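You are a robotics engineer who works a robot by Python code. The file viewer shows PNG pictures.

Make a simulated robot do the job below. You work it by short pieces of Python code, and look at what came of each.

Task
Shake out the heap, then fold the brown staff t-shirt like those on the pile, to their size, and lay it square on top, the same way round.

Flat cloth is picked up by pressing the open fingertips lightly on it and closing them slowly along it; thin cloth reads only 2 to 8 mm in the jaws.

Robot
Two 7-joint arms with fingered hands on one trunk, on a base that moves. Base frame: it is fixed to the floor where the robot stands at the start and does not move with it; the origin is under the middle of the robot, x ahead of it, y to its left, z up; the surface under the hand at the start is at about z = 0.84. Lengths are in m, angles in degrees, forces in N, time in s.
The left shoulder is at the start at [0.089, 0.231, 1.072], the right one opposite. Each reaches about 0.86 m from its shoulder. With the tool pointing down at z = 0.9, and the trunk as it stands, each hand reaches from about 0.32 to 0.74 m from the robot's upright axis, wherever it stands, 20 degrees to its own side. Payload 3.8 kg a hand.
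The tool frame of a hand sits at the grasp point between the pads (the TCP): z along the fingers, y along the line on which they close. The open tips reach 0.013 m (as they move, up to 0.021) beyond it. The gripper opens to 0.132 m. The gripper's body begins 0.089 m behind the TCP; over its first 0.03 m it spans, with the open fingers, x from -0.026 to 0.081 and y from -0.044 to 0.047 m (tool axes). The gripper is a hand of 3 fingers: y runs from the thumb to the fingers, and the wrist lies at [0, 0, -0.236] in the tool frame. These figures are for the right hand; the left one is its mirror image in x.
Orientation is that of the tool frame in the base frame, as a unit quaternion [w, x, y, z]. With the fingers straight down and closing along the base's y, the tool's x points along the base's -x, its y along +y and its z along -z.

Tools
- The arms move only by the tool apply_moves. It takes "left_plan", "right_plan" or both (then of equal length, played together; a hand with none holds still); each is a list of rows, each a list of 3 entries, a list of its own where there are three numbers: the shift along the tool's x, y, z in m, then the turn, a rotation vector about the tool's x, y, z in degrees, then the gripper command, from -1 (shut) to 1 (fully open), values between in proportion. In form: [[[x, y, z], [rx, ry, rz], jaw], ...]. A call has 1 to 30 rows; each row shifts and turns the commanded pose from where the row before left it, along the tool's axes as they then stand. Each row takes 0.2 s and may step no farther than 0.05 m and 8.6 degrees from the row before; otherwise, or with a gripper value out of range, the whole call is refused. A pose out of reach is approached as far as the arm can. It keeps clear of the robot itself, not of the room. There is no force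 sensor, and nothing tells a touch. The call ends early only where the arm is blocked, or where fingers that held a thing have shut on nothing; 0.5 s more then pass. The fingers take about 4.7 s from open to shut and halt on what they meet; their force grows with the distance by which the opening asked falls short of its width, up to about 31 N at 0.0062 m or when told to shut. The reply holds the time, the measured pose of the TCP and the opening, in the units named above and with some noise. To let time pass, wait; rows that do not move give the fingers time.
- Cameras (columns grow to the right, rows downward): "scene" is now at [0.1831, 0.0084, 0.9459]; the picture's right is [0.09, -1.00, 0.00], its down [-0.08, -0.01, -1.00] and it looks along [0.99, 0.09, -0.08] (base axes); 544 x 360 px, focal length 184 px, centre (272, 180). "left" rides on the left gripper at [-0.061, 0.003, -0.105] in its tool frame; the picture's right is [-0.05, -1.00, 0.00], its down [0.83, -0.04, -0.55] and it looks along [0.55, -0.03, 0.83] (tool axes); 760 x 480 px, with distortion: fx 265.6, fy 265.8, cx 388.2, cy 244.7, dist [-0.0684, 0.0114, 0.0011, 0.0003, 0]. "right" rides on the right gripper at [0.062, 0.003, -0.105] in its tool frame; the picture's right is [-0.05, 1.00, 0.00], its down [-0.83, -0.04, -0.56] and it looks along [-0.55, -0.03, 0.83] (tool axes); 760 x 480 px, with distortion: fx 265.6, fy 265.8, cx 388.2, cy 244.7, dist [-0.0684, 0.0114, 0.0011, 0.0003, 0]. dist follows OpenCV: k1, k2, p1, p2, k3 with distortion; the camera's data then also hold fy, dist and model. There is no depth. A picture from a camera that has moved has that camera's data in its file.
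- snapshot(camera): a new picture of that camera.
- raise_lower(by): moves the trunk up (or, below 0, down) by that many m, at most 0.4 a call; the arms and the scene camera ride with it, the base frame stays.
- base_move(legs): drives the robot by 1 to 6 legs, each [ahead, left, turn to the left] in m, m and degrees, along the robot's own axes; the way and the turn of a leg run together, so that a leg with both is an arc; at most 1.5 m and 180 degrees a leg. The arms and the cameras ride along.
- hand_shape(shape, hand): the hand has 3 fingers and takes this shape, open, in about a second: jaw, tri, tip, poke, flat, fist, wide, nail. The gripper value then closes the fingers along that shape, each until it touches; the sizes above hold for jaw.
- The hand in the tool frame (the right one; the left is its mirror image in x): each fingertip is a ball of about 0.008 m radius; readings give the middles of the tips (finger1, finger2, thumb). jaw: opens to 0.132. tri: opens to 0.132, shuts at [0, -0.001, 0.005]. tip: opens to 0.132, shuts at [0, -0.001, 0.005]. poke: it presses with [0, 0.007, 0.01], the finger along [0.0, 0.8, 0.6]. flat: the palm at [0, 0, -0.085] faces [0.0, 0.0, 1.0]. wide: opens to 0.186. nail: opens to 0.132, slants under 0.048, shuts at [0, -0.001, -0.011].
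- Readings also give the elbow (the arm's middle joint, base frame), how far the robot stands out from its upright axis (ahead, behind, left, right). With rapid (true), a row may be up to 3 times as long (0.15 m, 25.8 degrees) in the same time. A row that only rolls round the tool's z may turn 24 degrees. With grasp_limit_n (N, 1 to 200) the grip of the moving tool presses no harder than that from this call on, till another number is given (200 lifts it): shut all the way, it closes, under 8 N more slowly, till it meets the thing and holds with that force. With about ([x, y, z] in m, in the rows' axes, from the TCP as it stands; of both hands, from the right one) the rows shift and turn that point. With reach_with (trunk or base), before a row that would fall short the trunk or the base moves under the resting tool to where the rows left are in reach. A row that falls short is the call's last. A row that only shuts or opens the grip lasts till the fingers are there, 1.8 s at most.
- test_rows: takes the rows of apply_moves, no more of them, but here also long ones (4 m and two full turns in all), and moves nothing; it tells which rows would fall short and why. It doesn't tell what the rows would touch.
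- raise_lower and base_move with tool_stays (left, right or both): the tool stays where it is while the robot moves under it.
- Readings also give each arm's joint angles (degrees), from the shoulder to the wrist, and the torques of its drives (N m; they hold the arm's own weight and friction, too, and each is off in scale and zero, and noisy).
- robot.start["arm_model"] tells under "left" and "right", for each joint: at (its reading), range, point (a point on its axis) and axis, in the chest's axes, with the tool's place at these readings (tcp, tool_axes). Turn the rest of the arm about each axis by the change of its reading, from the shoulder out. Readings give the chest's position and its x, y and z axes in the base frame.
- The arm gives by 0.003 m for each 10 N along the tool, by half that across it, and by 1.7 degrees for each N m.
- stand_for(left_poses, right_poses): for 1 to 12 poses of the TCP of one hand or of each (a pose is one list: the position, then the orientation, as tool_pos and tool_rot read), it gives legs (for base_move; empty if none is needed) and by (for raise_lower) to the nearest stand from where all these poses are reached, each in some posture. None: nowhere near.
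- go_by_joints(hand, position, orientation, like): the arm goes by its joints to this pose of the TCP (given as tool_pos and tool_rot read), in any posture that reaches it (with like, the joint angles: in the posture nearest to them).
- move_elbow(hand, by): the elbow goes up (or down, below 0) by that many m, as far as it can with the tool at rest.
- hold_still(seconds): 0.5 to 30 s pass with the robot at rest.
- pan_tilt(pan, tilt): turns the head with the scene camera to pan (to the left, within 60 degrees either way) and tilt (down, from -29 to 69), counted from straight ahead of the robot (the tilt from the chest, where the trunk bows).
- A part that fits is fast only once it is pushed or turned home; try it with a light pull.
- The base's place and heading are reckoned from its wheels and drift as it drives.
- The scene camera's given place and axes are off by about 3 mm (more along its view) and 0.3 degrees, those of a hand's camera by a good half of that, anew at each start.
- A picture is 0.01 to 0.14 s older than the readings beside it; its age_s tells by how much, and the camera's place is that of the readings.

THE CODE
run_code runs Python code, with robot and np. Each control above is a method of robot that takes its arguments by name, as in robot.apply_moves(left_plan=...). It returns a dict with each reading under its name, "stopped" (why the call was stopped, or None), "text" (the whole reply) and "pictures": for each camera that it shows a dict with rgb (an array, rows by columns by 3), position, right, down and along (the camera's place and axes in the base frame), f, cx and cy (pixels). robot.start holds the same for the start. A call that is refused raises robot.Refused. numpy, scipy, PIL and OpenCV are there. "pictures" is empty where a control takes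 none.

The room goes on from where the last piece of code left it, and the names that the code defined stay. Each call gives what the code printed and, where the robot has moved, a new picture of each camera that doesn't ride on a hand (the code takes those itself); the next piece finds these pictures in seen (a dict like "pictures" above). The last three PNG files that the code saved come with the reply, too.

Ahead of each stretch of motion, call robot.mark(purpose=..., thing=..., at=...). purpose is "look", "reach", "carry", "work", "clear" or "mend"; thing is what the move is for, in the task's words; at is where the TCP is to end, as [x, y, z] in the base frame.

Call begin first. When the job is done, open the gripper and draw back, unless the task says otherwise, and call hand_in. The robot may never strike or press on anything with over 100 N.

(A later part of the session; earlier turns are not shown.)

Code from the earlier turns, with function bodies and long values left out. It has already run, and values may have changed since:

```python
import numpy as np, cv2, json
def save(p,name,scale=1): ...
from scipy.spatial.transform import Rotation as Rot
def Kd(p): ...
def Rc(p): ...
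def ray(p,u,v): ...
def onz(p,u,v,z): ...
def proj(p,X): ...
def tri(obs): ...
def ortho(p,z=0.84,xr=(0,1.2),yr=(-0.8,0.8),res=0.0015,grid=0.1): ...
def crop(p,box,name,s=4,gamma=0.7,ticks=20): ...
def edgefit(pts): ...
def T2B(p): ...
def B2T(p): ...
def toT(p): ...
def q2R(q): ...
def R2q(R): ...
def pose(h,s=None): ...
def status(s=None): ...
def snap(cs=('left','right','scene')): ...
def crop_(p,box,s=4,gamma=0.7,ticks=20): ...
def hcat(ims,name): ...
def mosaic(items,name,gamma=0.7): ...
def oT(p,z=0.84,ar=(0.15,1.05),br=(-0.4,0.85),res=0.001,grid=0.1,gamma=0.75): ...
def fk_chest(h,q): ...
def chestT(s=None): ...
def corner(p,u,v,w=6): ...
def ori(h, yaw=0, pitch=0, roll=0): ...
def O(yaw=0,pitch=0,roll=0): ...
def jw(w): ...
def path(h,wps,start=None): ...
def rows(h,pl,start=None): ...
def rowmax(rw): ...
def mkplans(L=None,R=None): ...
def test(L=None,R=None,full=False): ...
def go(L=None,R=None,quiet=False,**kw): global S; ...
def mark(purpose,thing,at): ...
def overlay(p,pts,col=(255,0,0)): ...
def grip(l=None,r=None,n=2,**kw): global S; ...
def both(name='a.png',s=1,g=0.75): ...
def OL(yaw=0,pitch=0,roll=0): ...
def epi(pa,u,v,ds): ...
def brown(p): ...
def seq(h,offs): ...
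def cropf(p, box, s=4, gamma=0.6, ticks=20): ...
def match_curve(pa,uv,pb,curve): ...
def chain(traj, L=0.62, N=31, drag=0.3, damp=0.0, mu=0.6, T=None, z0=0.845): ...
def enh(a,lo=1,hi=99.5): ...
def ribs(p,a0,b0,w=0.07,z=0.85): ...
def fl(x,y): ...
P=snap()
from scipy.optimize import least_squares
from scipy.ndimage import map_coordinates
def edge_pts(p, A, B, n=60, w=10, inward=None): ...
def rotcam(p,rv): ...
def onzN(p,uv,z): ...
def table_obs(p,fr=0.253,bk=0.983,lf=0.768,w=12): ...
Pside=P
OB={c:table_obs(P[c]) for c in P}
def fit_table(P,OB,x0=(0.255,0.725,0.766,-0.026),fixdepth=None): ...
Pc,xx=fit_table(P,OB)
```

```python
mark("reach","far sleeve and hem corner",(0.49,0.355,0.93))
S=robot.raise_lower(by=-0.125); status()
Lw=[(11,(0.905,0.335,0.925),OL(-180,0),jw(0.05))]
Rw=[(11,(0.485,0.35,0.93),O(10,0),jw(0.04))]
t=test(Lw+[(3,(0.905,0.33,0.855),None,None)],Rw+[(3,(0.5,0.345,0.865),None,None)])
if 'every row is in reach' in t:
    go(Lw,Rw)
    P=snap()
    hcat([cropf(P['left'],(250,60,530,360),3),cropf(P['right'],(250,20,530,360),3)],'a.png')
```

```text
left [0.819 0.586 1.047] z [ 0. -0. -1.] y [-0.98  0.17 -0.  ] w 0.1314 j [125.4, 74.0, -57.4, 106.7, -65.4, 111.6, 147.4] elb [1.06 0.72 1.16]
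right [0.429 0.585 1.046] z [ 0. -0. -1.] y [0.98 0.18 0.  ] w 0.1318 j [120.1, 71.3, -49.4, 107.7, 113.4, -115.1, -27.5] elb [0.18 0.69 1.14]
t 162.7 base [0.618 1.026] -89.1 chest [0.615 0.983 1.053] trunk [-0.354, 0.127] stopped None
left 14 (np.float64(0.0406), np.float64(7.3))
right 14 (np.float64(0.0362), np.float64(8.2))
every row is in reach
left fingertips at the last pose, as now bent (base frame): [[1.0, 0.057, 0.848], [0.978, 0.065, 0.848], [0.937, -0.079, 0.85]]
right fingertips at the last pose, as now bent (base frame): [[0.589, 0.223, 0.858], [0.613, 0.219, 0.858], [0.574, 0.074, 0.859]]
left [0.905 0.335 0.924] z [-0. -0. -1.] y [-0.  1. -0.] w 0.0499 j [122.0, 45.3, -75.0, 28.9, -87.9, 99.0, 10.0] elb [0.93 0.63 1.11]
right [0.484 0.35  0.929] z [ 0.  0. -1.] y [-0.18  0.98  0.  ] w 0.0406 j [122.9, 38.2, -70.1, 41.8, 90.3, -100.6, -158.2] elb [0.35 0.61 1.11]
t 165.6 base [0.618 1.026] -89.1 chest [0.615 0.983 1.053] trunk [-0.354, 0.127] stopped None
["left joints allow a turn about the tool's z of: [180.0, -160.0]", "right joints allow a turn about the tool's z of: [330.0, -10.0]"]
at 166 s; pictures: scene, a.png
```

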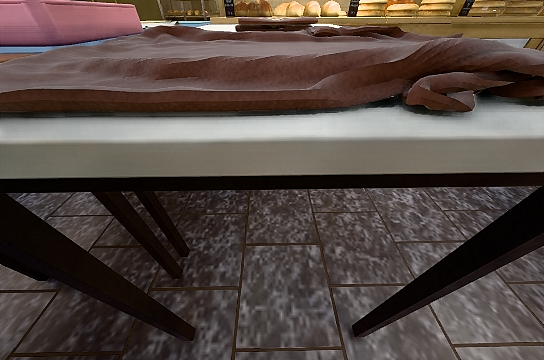

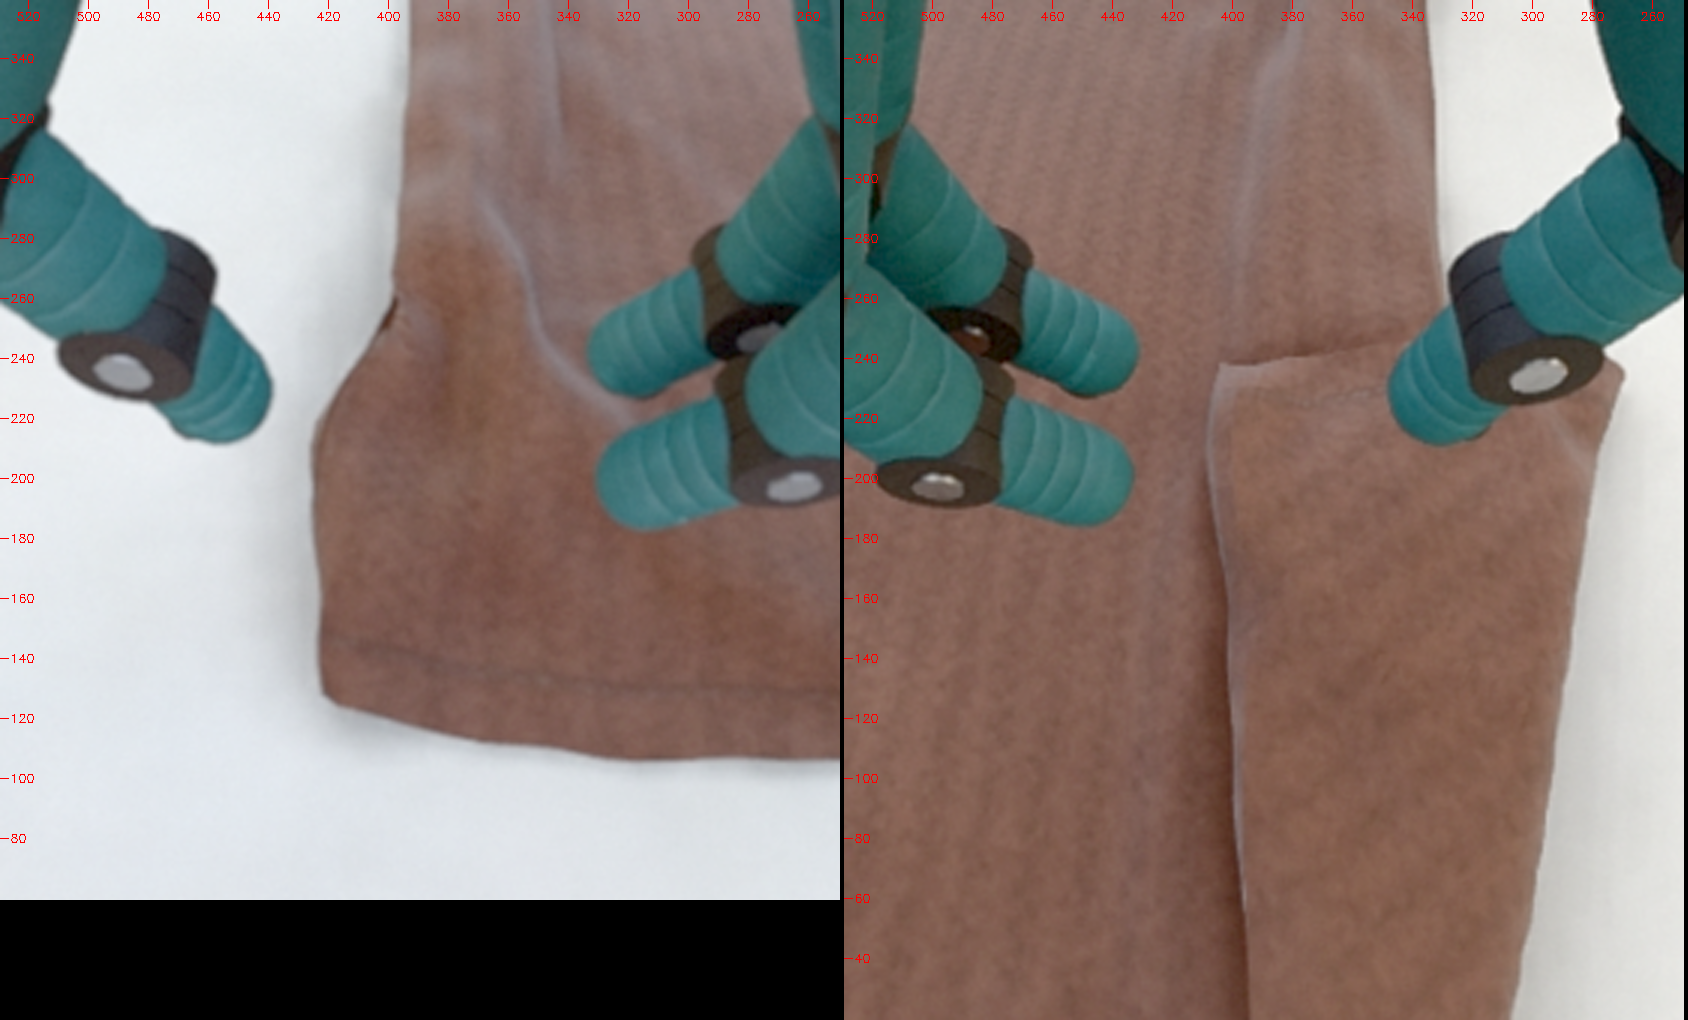

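```python
S=robot.pan_tilt(pan=0,tilt=0)
P=snap(); Ph=P
print(P['scene']['position'],P['scene']['along'])
mosaic([(P['scene'],(270,160,410,220),10)],'a.png',0.55)
hcat([cropf(Pside['right'],(300,230,460,310),6)],'b.png')
```

```text
[0.617 0.847 0.953] [ 0.017 -1.    -0.002]
at 167 s; pictures: scene, a.png, b.png
```

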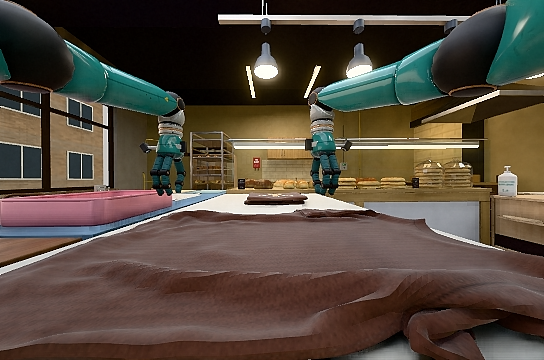

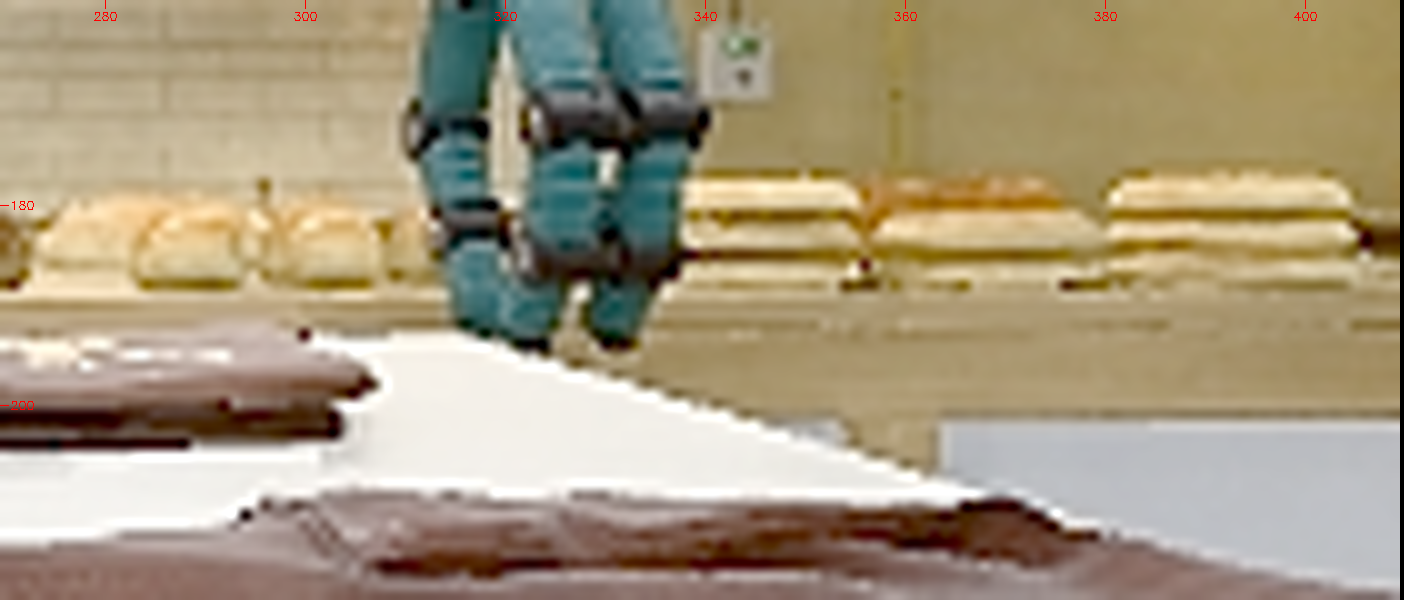

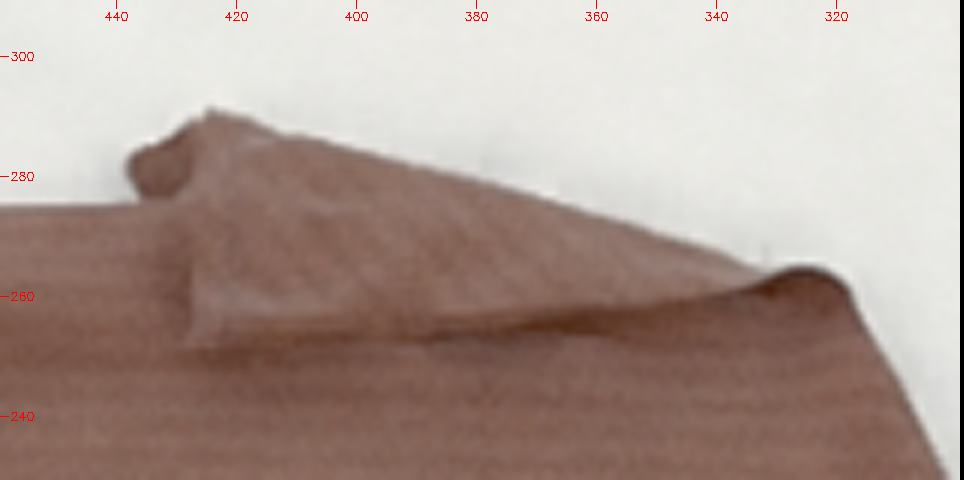

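```python
print('cuff corner',tri([(P['right'],404,238),(Pc['right'],427,252)]),tri([(P['right'],404,238),(P['scene'],306,215.5)]))
print('outer',tri([(P['right'],269,235),(Pc['right'],424,291)]))
for uv in [(407,205),(403,170),(401,130),(399,90),(396,50)]:
    print(uv,match_curve(P['right'],uv,Pc['right'],[(427,252),(400,253.5),(380,255),(360,257.5),(340,260),(330,263)]),match_curve(P['right'],uv,P['scene'],[(306,215.5),(320,215),(335,214.5),(350,213),(365,211)]))
print(proj(P['scene'],[(0.475,0.376,0.916),(0.499,0.38,0.916)]), proj(P['scene'],[(0.5,0.39,0.85),(0.45,0.38,0.85),(0.5,0.36,0.86),(0.5,0.36,0.87)]))
print('hem corner',tri([(P['left'],421,126),(Pc['left'],*fl(297,224))]), [onz(P['left'],u,v,0.852).round(3) for u,v in [(421,126),(425,200),(398,260),(394,340),(300,107)]])
```

```text
cuff corner (array([0.533, 0.368, 0.861]), [0.001889009008792129, 0.0018890090087920624]) (array([0.535, 0.368, 0.859]), [0.002683591543857696, 0.0026835915438576086])
outer (array([0.553, 0.256, 0.846]), [0.00270675248016094, 0.002706752480160908])
(407, 205) (array([0.499, 0.365, 0.868]), array([409., 253.]), np.float64(0.3)) (array([0.503, 0.366, 0.861]), array([319., 215.]), np.float64(0.1))
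(403, 170) (array([0.476, 0.359, 0.866]), array([396., 254.]), np.float64(0.3)) (array([0.478, 0.36 , 0.861]), array([328., 215.]), np.float64(0.1))
(401, 130) (array([0.452, 0.354, 0.868]), array([383., 255.]), np.float64(0.2)) (array([0.454, 0.355, 0.861]), array([337., 214.]), np.float64(0.1))
(399, 90) (array([0.432, 0.35 , 0.871]), array([372., 256.]), np.float64(0.3)) (array([0.432, 0.35 , 0.862]), array([344., 214.]), np.float64(0.2))
(396, 50) (array([0.414, 0.346, 0.873]), array([362., 257.]), np.float64(0.3)) (array([0.413, 0.346, 0.863]), array([351., 213.]), np.float64(0.1))
[[331.002 194.267]
 [321.926 194.38 ]] [[322.536 221.41 ]
 [341.441 220.586]
 [319.604 215.033]
 [319.606 211.237]]
hem corner (array([0.938, 0.316, 0.847]), [0.0001820918688871881, 0.00018209186888740016]) [array([0.939, 0.317, 0.852]), array([0.889, 0.308, 0.852]), array([0.834, 0.324, 0.852]), array([0.727, 0.32 , 0.852]), array([0.946, 0.392, 0.852])]
at 167 s; pictures: none, as the robot has not moved
```

```python
mark("reach","far sleeve and hem corner",(0.485,0.350,0.869))
go([(4,(0.908,0.328,0.856),None,None)],[(4,(0.485,0.350,0.869),O(12,0),None)])
Pa=snap()
grip(-1,-1,2)
print(S['left_fingertips'],S['right_fingertips'])
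P=snap()
hcat([cropf(Pa['left'],(280,120,500,330),3),cropf(P['left'],(280,120,500,330),3)],'a.png')
hcat([cropf(Pa['right'],(280,120,500,330),3),cropf(P['right'],(280,120,500,330),3)],'b.png')
```

```text
left [0.909 0.328 0.856] z [-0. -0. -1.] y [-0.  1. -0.] w 0.0499 j [115.6, 43.6, -75.1, 28.0, -88.1, 92.5, 9.2] elb [0.93 0.63 1.08]
right [0.485 0.35  0.869] z [-0.  0. -1.] y [-0.2   0.98  0.  ] w 0.0406 j [117.4, 38.7, -72.3, 46.2, 90.3, -94.6, -157.5] elb [0.34 0.61 1.08]
t 168.3 base [0.618 1.026] -89.1 chest [0.615 0.983 1.055] trunk [-0.354, 0.127] stopped None
["left joints allow a turn about the tool's z of: [180.0, -160.0]", "right joints allow a turn about the tool's z of: [330.0, -10.0]"]
left [0.909 0.328 0.856] z [-0. -0. -1.] y [-0.  1. -0.] w 0.0 j [115.7, 43.6, -75.1, 28.1, -88.1, 92.5, 9.2] elb [0.93 0.63 1.08]
right [0.485 0.35  0.869] z [-0.  0. -1.] y [-0.2   0.98  0.  ] w 0.0 j [117.4, 38.7, -72.3, 46.2, 90.3, -94.6, -157.5] elb [0.34 0.61 1.08]
t 171.3 base [0.618 1.026] -89.1 chest [0.615 0.983 1.055] trunk [-0.354, 0.127] stopped None
[[-0.0124, 0.005, 0.0052], [0.0126, 0.0053, 0.0063], [0.0, -0.0042, 0.0058]] [[0.0122, 0.0023, 0.0036], [-0.0127, 0.0036, 0.0059], [0.0002, -0.0037, 0.0044]]
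at 172 s; pictures: scene, a.png, b.png
```

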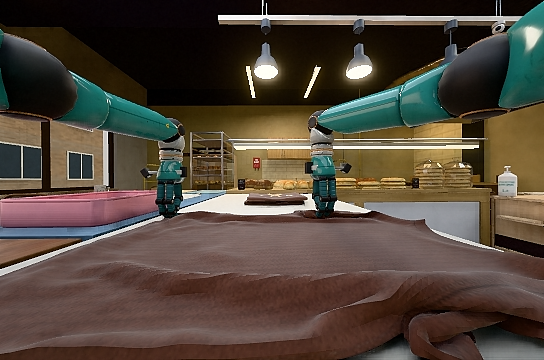

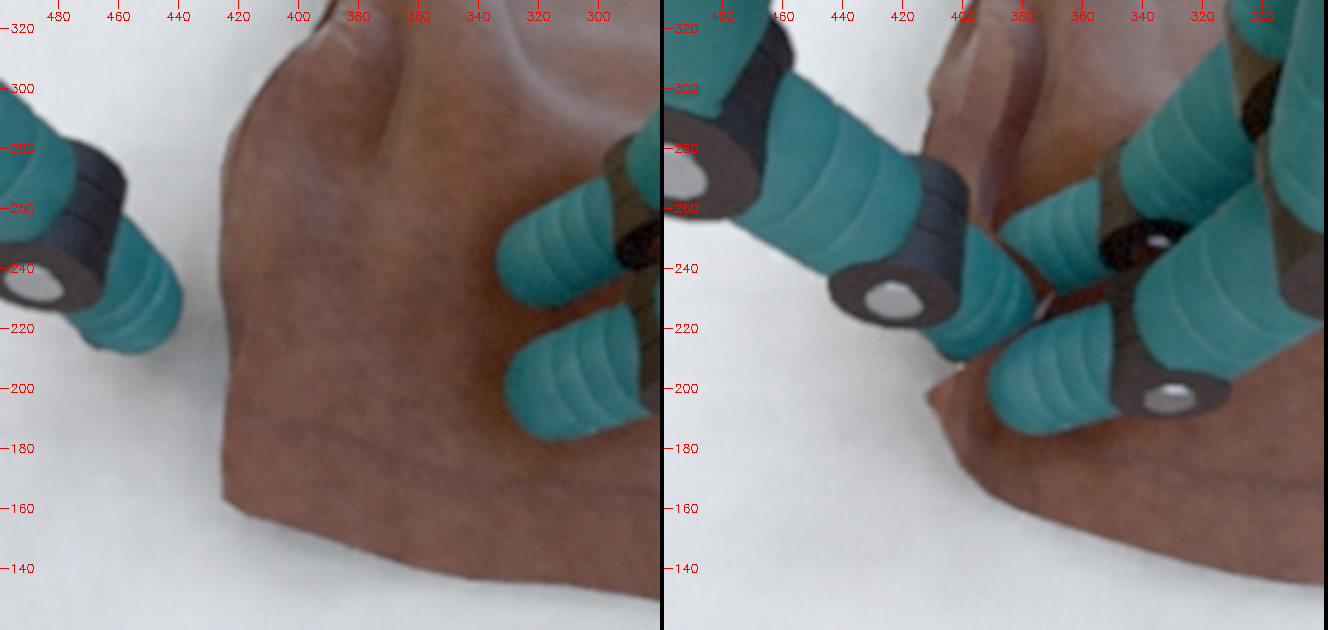

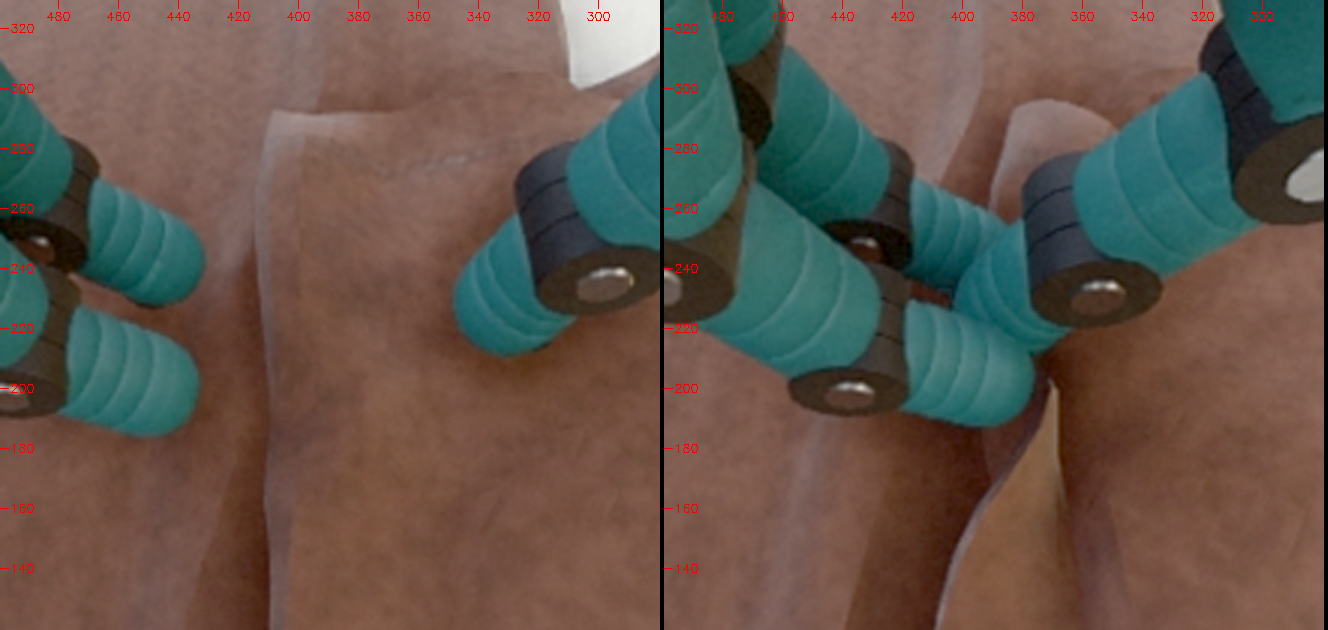

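```python
mark("work","fold the far side of the t-shirt",(0.455,0.37,0.985))
go([(2,(0.909,0.335,0.885),None,None),(3,(0.908,0.372,0.915),None,None)],[(2,(0.475,0.35,0.915),None,None),(3,(0.455,0.37,0.985),O(8,0),None)])
P=snap()
hcat([crop_(P['left'],(0,0,760,480),1,0.7,0)[::-1,::-1],crop_(P['right'],(0,0,760,480),1,0.6,0)[::-1,::-1]],'b.png')
mosaic([(P['scene'],(130,130,450,250),4)],'a.png',0.55)
```

```text
left [0.908 0.372 0.914] z [-0. -0. -1.] y [-0.  1. -0.] w 0.0 j [117.2, 57.9, -73.0, 55.2, -85.6, 97.7, 23.3] elb [1.   0.66 1.11]
right [0.454 0.369 0.985] z [ 0.  0. -1.] y [-0.15  0.99  0.  ] w 0.0 j [126.2, 45.2, -70.0, 48.6, 93.7, -105.6, -154.8] elb [0.32 0.62 1.14]
t 173.1 base [0.618 1.026] -89.1 chest [0.615 0.983 1.055] trunk [-0.354, 0.127] stopped None
["left joints allow a turn about the tool's z of: [190.0, -150.0]", "right joints allow a turn about the tool's z of: [320.0, -10.0]"]
at 174 s; pictures: scene, b.png, a.png
```

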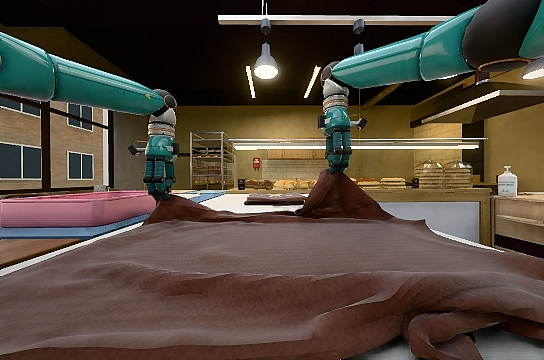

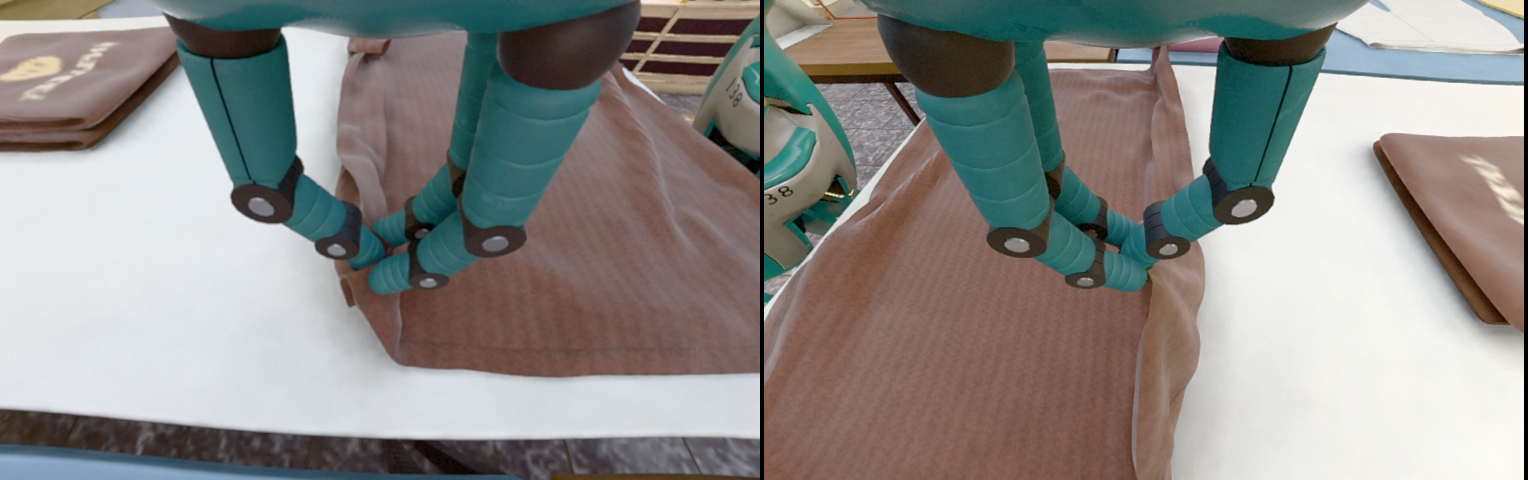

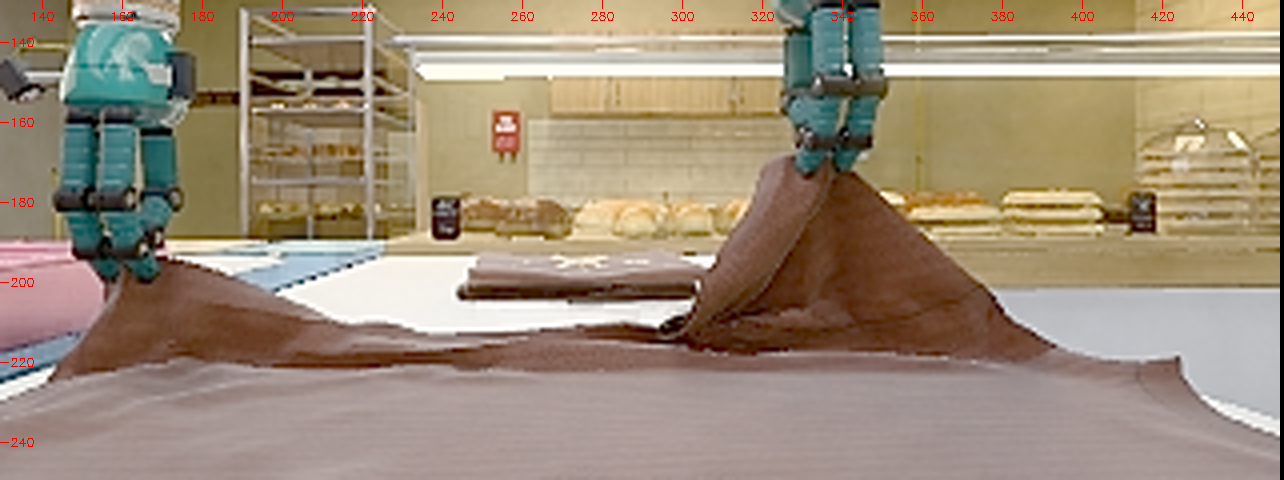

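```python
Lw=[(4,(0.912,0.432,0.915),OL(-180,0)@Rot.from_euler('x',0,degrees=True).as_matrix(),None)]
def tiltb(R,deg): # fingers swing toward -b for deg>0
    return Rot.from_euler('x',-deg,degrees=True).as_matrix()@R
Lw=[(4,(0.912,0.435,0.912),tiltb(OL(-180,0),15),None)]
Rw=[(4,(0.44,0.46,0.985),tiltb(O(5,0),15),None)]
print(Lw[0][2][:,2])
t=test(Lw,Rw)
if 'every row is in reach' in t:
    mark("work","fold the far side of the t-shirt",(0.44,0.46,0.985))
    go(Lw,Rw)
    P=snap()
    hcat([crop_(P['left'],(0,0,760,480),1,0.7,0)[::-1,::-1],crop_(P['right'],(0,0,760,480),1,0.6,0)[::-1,::-1]],'b.png')
    mosaic([(P['scene'],(110,130,450,250),4)],'a.png',0.55)
```

```text
[ 0.    -0.259 -0.966]
left 4 (np.float64(0.0157), np.float64(3.7))
right 4 (np.float64(0.0229), np.float64(3.9))
every row is in reach
left fingertips at the last pose, as now bent (base frame): [[1.019, 0.087, 0.905], [0.996, 0.095, 0.905], [1.004, 0.083, 0.908]]
right fingertips at the last pose, as now bent (base frame): [[0.562, 0.281, 0.98], [0.585, 0.274, 0.978], [0.573, 0.273, 0.981]]
left [0.912 0.435 0.912] z [-0.   -0.26 -0.97] y [ 0.01  0.97 -0.26] w 0.0 j [112.2, 79.8, -71.4, 97.1, -89.7, 82.7, 42.9] elb [1.09 0.73 1.12]
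right [0.441 0.461 0.984] z [-0.01 -0.26 -0.97] y [-0.08  0.96 -0.26] w 0.0 j [121.1, 68.8, -65.9, 101.1, 91.8, -95.8, -123.5] elb [0.2  0.68 1.14]
t 175.1 base [0.618 1.026] -89.1 chest [0.615 0.983 1.054] trunk [-0.354, 0.127] stopped None
["left joints allow a turn about the tool's z of: [210.0, -120.0]", "right joints allow a turn about the tool's z of: [290.0, -40.0]"]
at 176 s; pictures: scene, b.png, a.png
```

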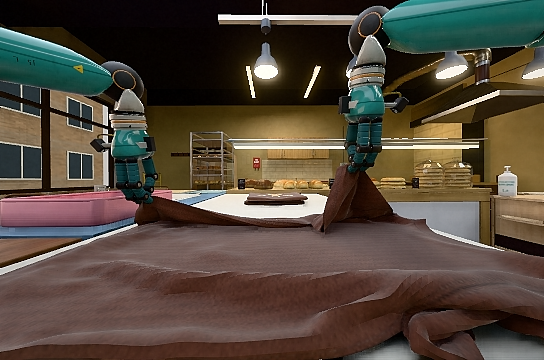

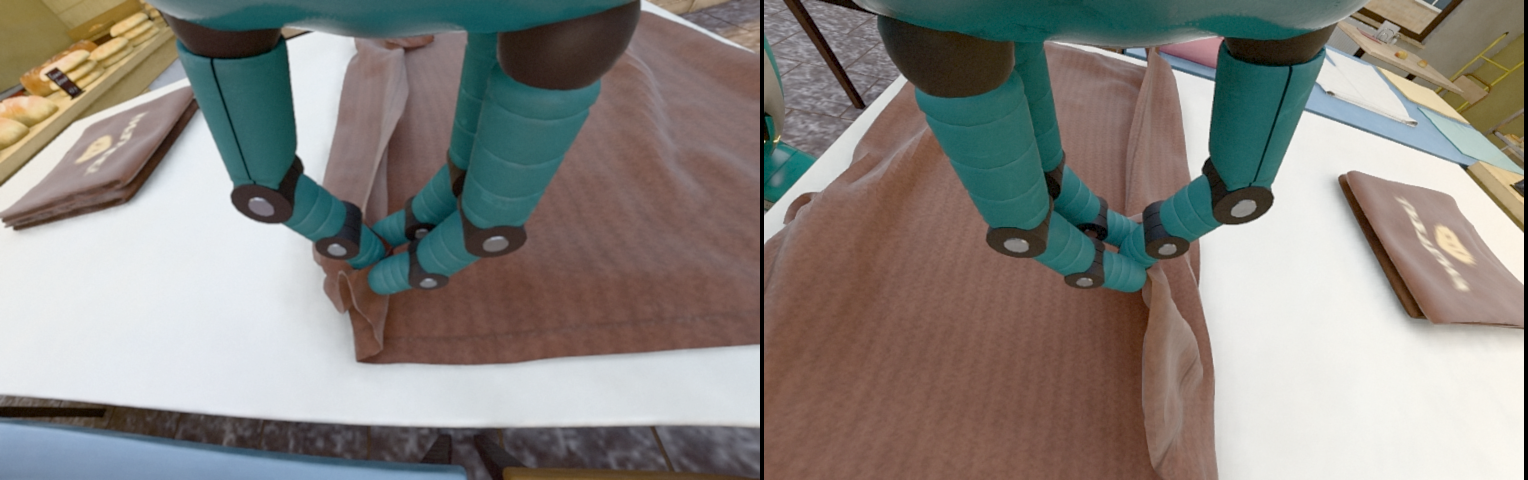

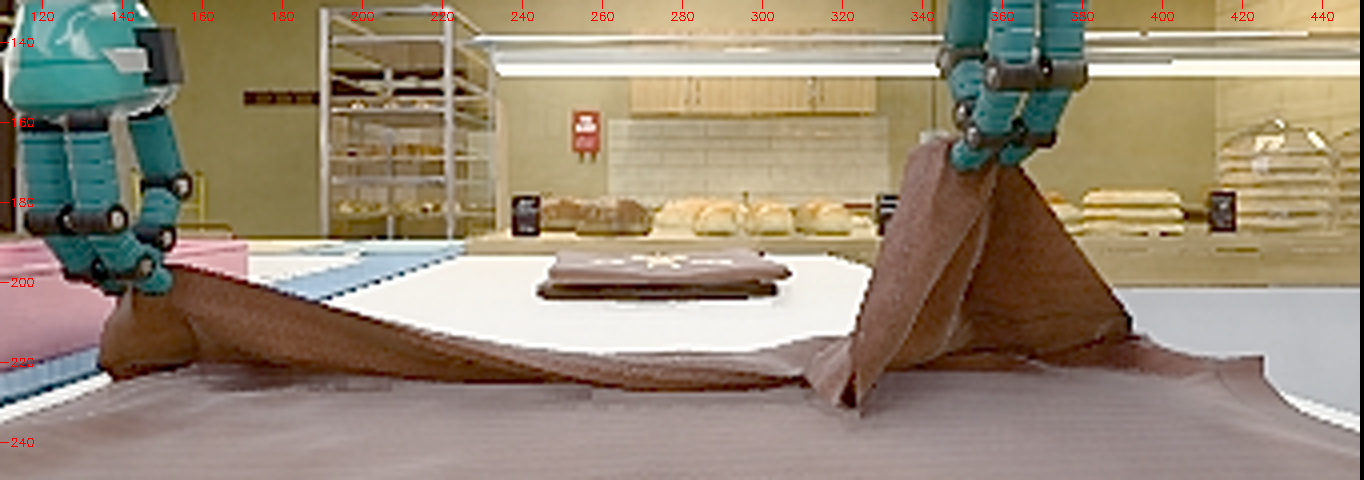

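```python
def cl(a): return 0.485+0.08*(a-0.27)
def oL(p,z=0.855,ar=(0.22,1.0),br=(0.25,0.8),res=0.001):
    im=oT(p,z,ar,br,res,0.05,0.6).copy()
    for off,col in ((0,(0,255,0)),(0.1375,(255,255,0)),(-0.1375,(255,255,0))):
        pts=[(int((br[1]-cl(a)-off)/res),int((ar[1]-a)/res)) for a in (0.25,0.97)]
        cv2.line(im,pts[0],pts[1],col,1)
    return im
hcat([oL(P['left']),oL(P['right'])],'a.png')
hcat([cropf(P['left'],(340,100,480,300),4),cropf(P['left'],(320,300,460,460),5)],'b.png')
```

```text
at 176 s; pictures: a.png, b.png
```

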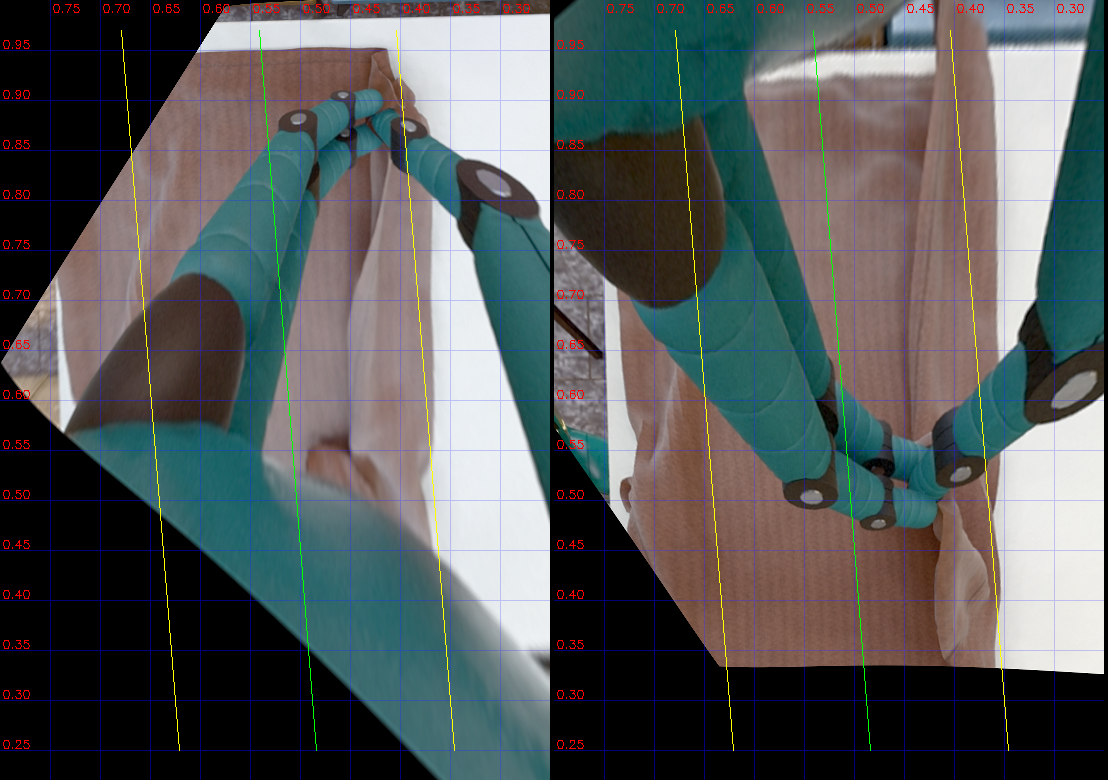

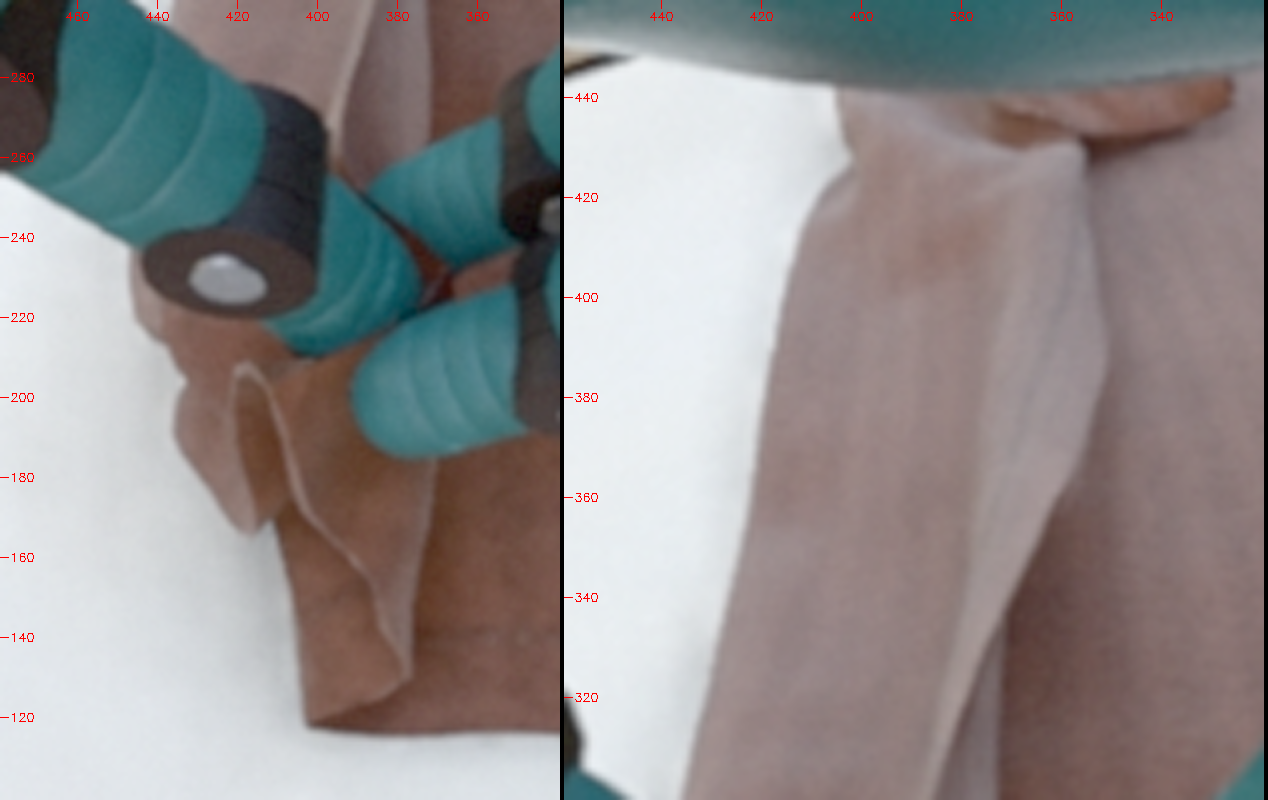

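```python
Lw=[(3,(0.912,0.48,0.897),tiltb(OL(-180,0),25),None),(2,(0.912,0.505,0.873),tiltb(OL(-180,0),30),None)]
Rw=[(3,(0.432,0.51,0.925),tiltb(O(0,0),25),None),(2,(0.43,0.527,0.877),tiltb(O(-5,0),30),None)]
t=test(Lw,Rw)
if 'every row is in reach' in t:
    mark("work","fold the far side of the t-shirt",(0.43,0.527,0.877))
    go(Lw,Rw)
    P=snap()
    hcat([crop_(P['left'],(0,0,760,480),1,0.7,0)[::-1,::-1],crop_(P['right'],(0,0,760,480),1,0.6,0)[::-1,::-1]],'b.png')
    hcat([oL(P['left']),oL(P['right'])],'a.png')
    mosaic([(P['scene'],(80,140,460,270),4)],'c.png',0.55)
```

```text
left 5 (np.float64(0.0183), np.float64(3.3))
right 5 (np.float64(0.0271), np.float64(3.7))
every row is in reach
left fingertips at the last pose, as now bent (base frame): [[1.043, 0.151, 0.865], [1.02, 0.159, 0.865], [1.029, 0.148, 0.871]]
right fingertips at the last pose, as now bent (base frame): [[0.576, 0.348, 0.871], [0.597, 0.337, 0.871], [0.586, 0.34, 0.875]]
left [0.912 0.505 0.873] z [ 0.01 -0.5  -0.87] y [ 0.    0.87 -0.5 ] w 0.0 j [102.0, 95.4, -71.2, 128.3, -109.0, 67.1, 64.0] elb [1.14 0.81 1.12]
right [0.43  0.527 0.877] z [ 0.   -0.5  -0.87] y [ 0.08  0.86 -0.5 ] w 0.0 j [106.8, 79.8, -69.7, 135.0, 66.8, -82.0, -90.7] elb [0.14 0.72 1.1 ]
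t 177.6 base [0.618 1.026] -89.1 chest [0.615 0.983 1.053] trunk [-0.354, 0.127] stopped None
["left joints allow a turn about the tool's z of: [230.0, -110.0]", "right joints allow a turn about the tool's z of: [280.0, -80.0]"]
at 178 s; pictures: scene, b.png, a.png, c.png
```

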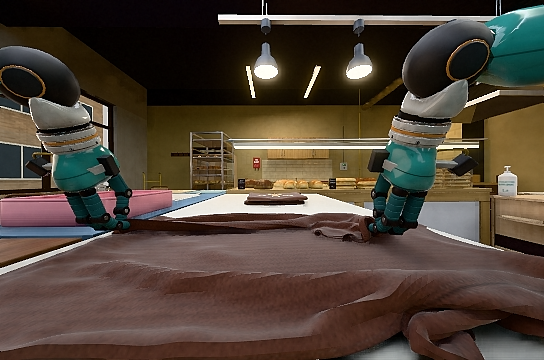

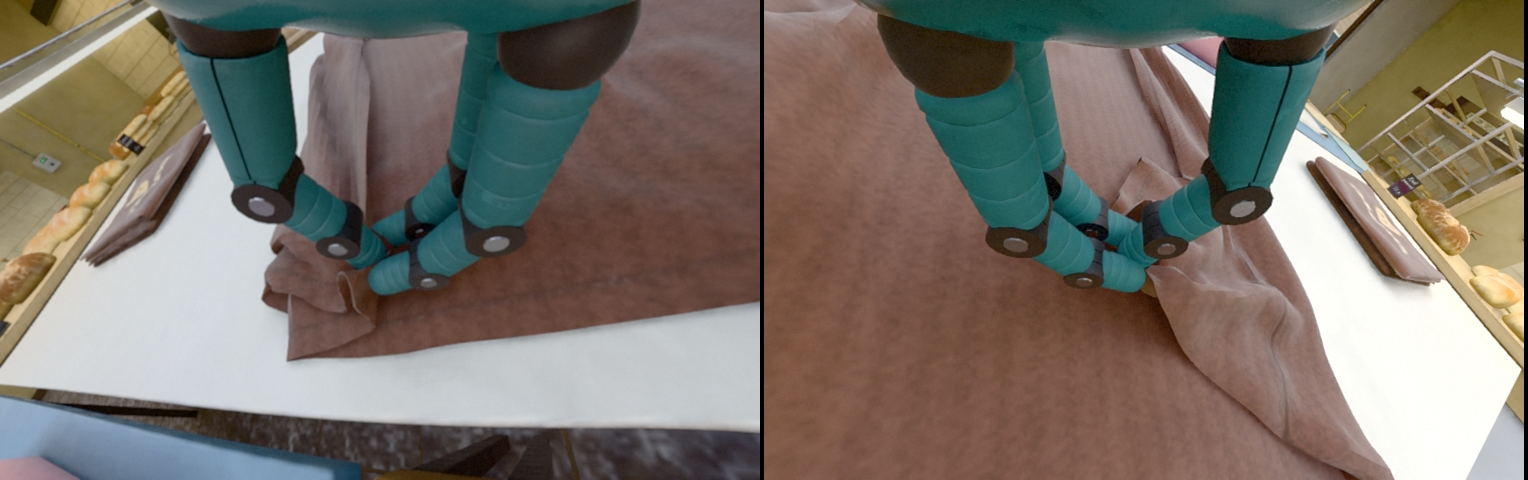

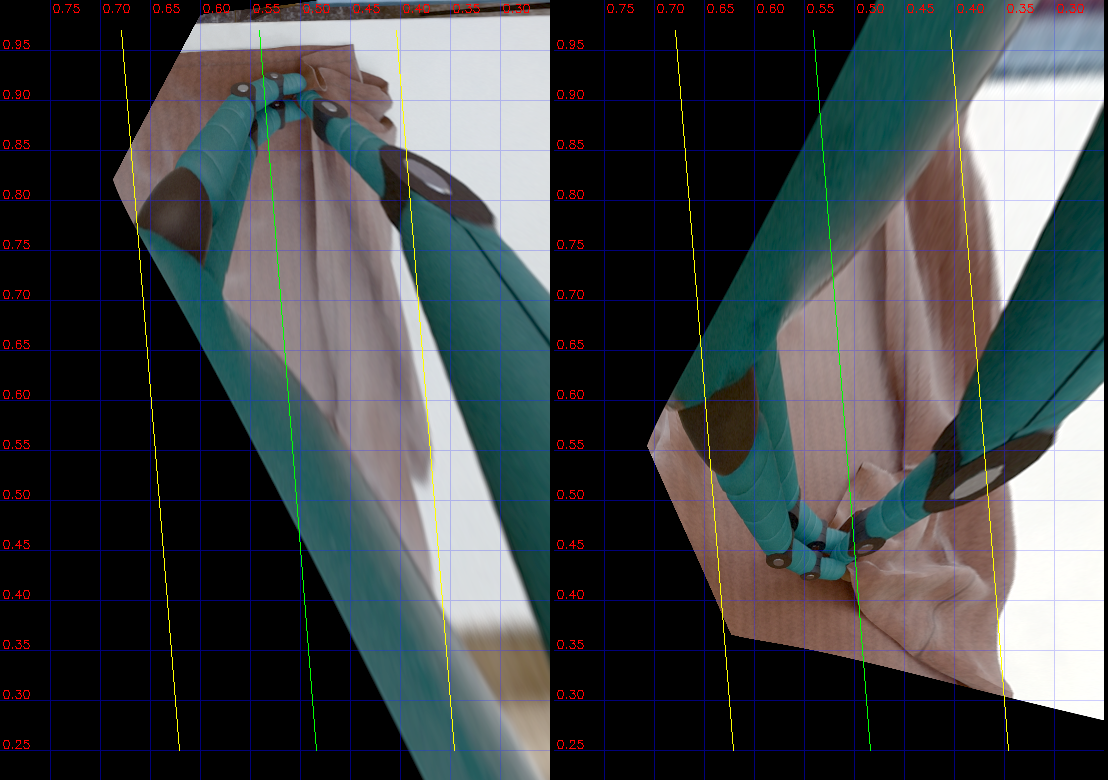

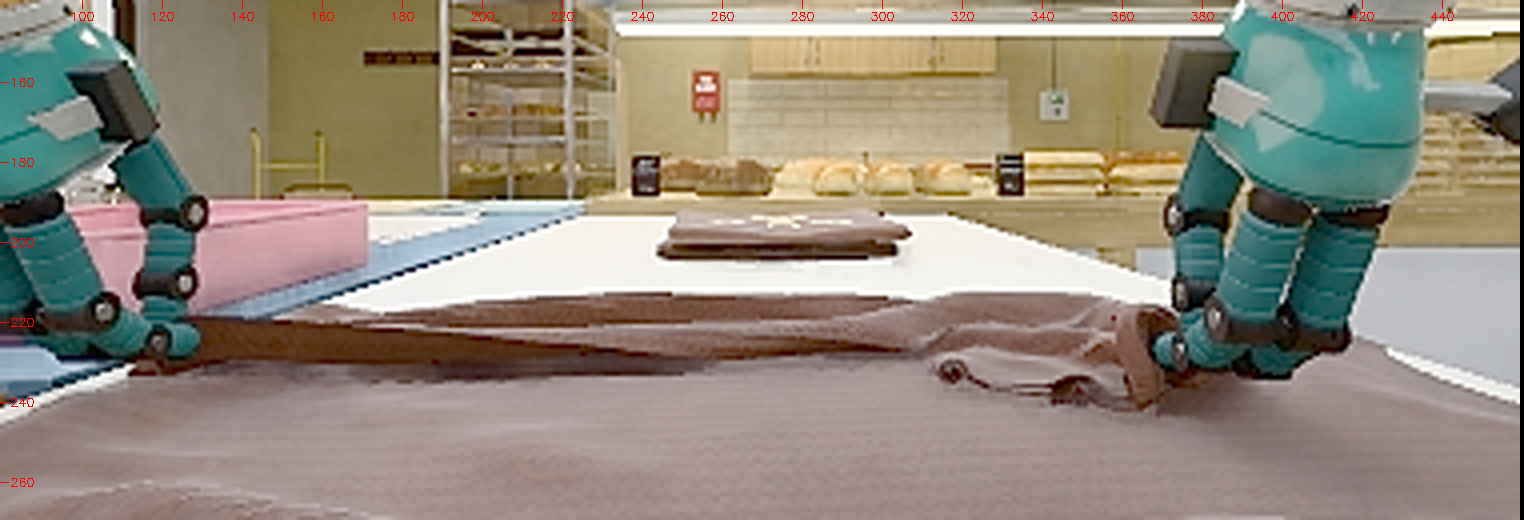

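```python
mark("clear","far side of the t-shirt",(0.42,0.62,1.0))
grip(jw(0.028),jw(0.028),1)
Lw=[(2,(0.912,0.525,0.90),tiltb(OL(-180,0),25),None),(6,(0.86,0.58,1.02),OL(-150,0),jw(0.06))]
Rw=[(2,(0.428,0.548,0.905),tiltb(O(-5,0),25),None),(6,(0.40,0.60,1.02),O(-30,0),jw(0.06))]
go(Lw,Rw,quiet=True)
S=robot.raise_lower(by=0.125); S=robot.pan_tilt(pan=0,tilt=42); status()
P=snap()
hcat([crop_(P['left'],(0,0,760,480),1,0.7,0)[::-1,::-1],crop_(P['right'],(0,0,760,480),1,0.6,0)[::-1,::-1]],'b.png')
OB={c:table_obs(P[c],0.253,0.978,0.766) for c in P}; print({c:{e:len(v) for e,v in OB[c].items()} for c in OB})
Pc,xx=fit_table(P,OB,fixdepth=0.725)
hcat([oL(Pc[c]) for c in ('left','right','scene')],'a.png')
```

```text
left [0.912 0.505 0.873] z [ 0.   -0.5  -0.86] y [ 0.    0.86 -0.5 ] w 0.0289 j [101.9, 95.5, -71.2, 128.6, -109.7, 66.9, 64.3] elb [1.14 0.81 1.12]
right [0.43  0.527 0.877] z [ 0.   -0.5  -0.87] y [ 0.09  0.86 -0.5 ] w 0.0296 j [106.8, 79.7, -69.7, 135.0, 66.8, -82.1, -90.7] elb [0.14 0.72 1.1 ]
t 179.8 base [0.618 1.026] -89.1 chest [0.615 0.983 1.053] trunk [-0.354, 0.127] stopped None
left [0.86  0.579 1.145] z [-0.    0.01 -1.  ] y [-0.5   0.87  0.01] w 0.0593 j [95.8, 66.6, -55.5, 94.5, -75.8, 110.1, 82.2] elb [1.06 0.77 1.27]
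right [0.4   0.6   1.144] z [ 0. -0. -1.] y [ 0.5   0.87 -0.  ] w 0.0597 j [89.4, 64.0, -44.3, 101.7, 103.0, -115.1, -87.7] elb [0.18 0.75 1.25]
t 185.7 base [0.618 1.026] -89.1 chest [0.614 1.044 1.182] trunk [-0.479, 0.002] stopped None
{'left': {'f': 37, 'b': 46, 'l': 31}, 'right': {'f': 41, 'b': 36, 'l': 29}, 'scene': {'f': 43, 'b': 57, 'l': 35}}
[ 0.251  0.727  0.766 -0.029] [[-0.55  0.26  0.23]
 [ 0.15  0.26  0.26]
 [ 0.01  0.1  -0.27]]
at 186 s; pictures: scene, b.png, a.png
```

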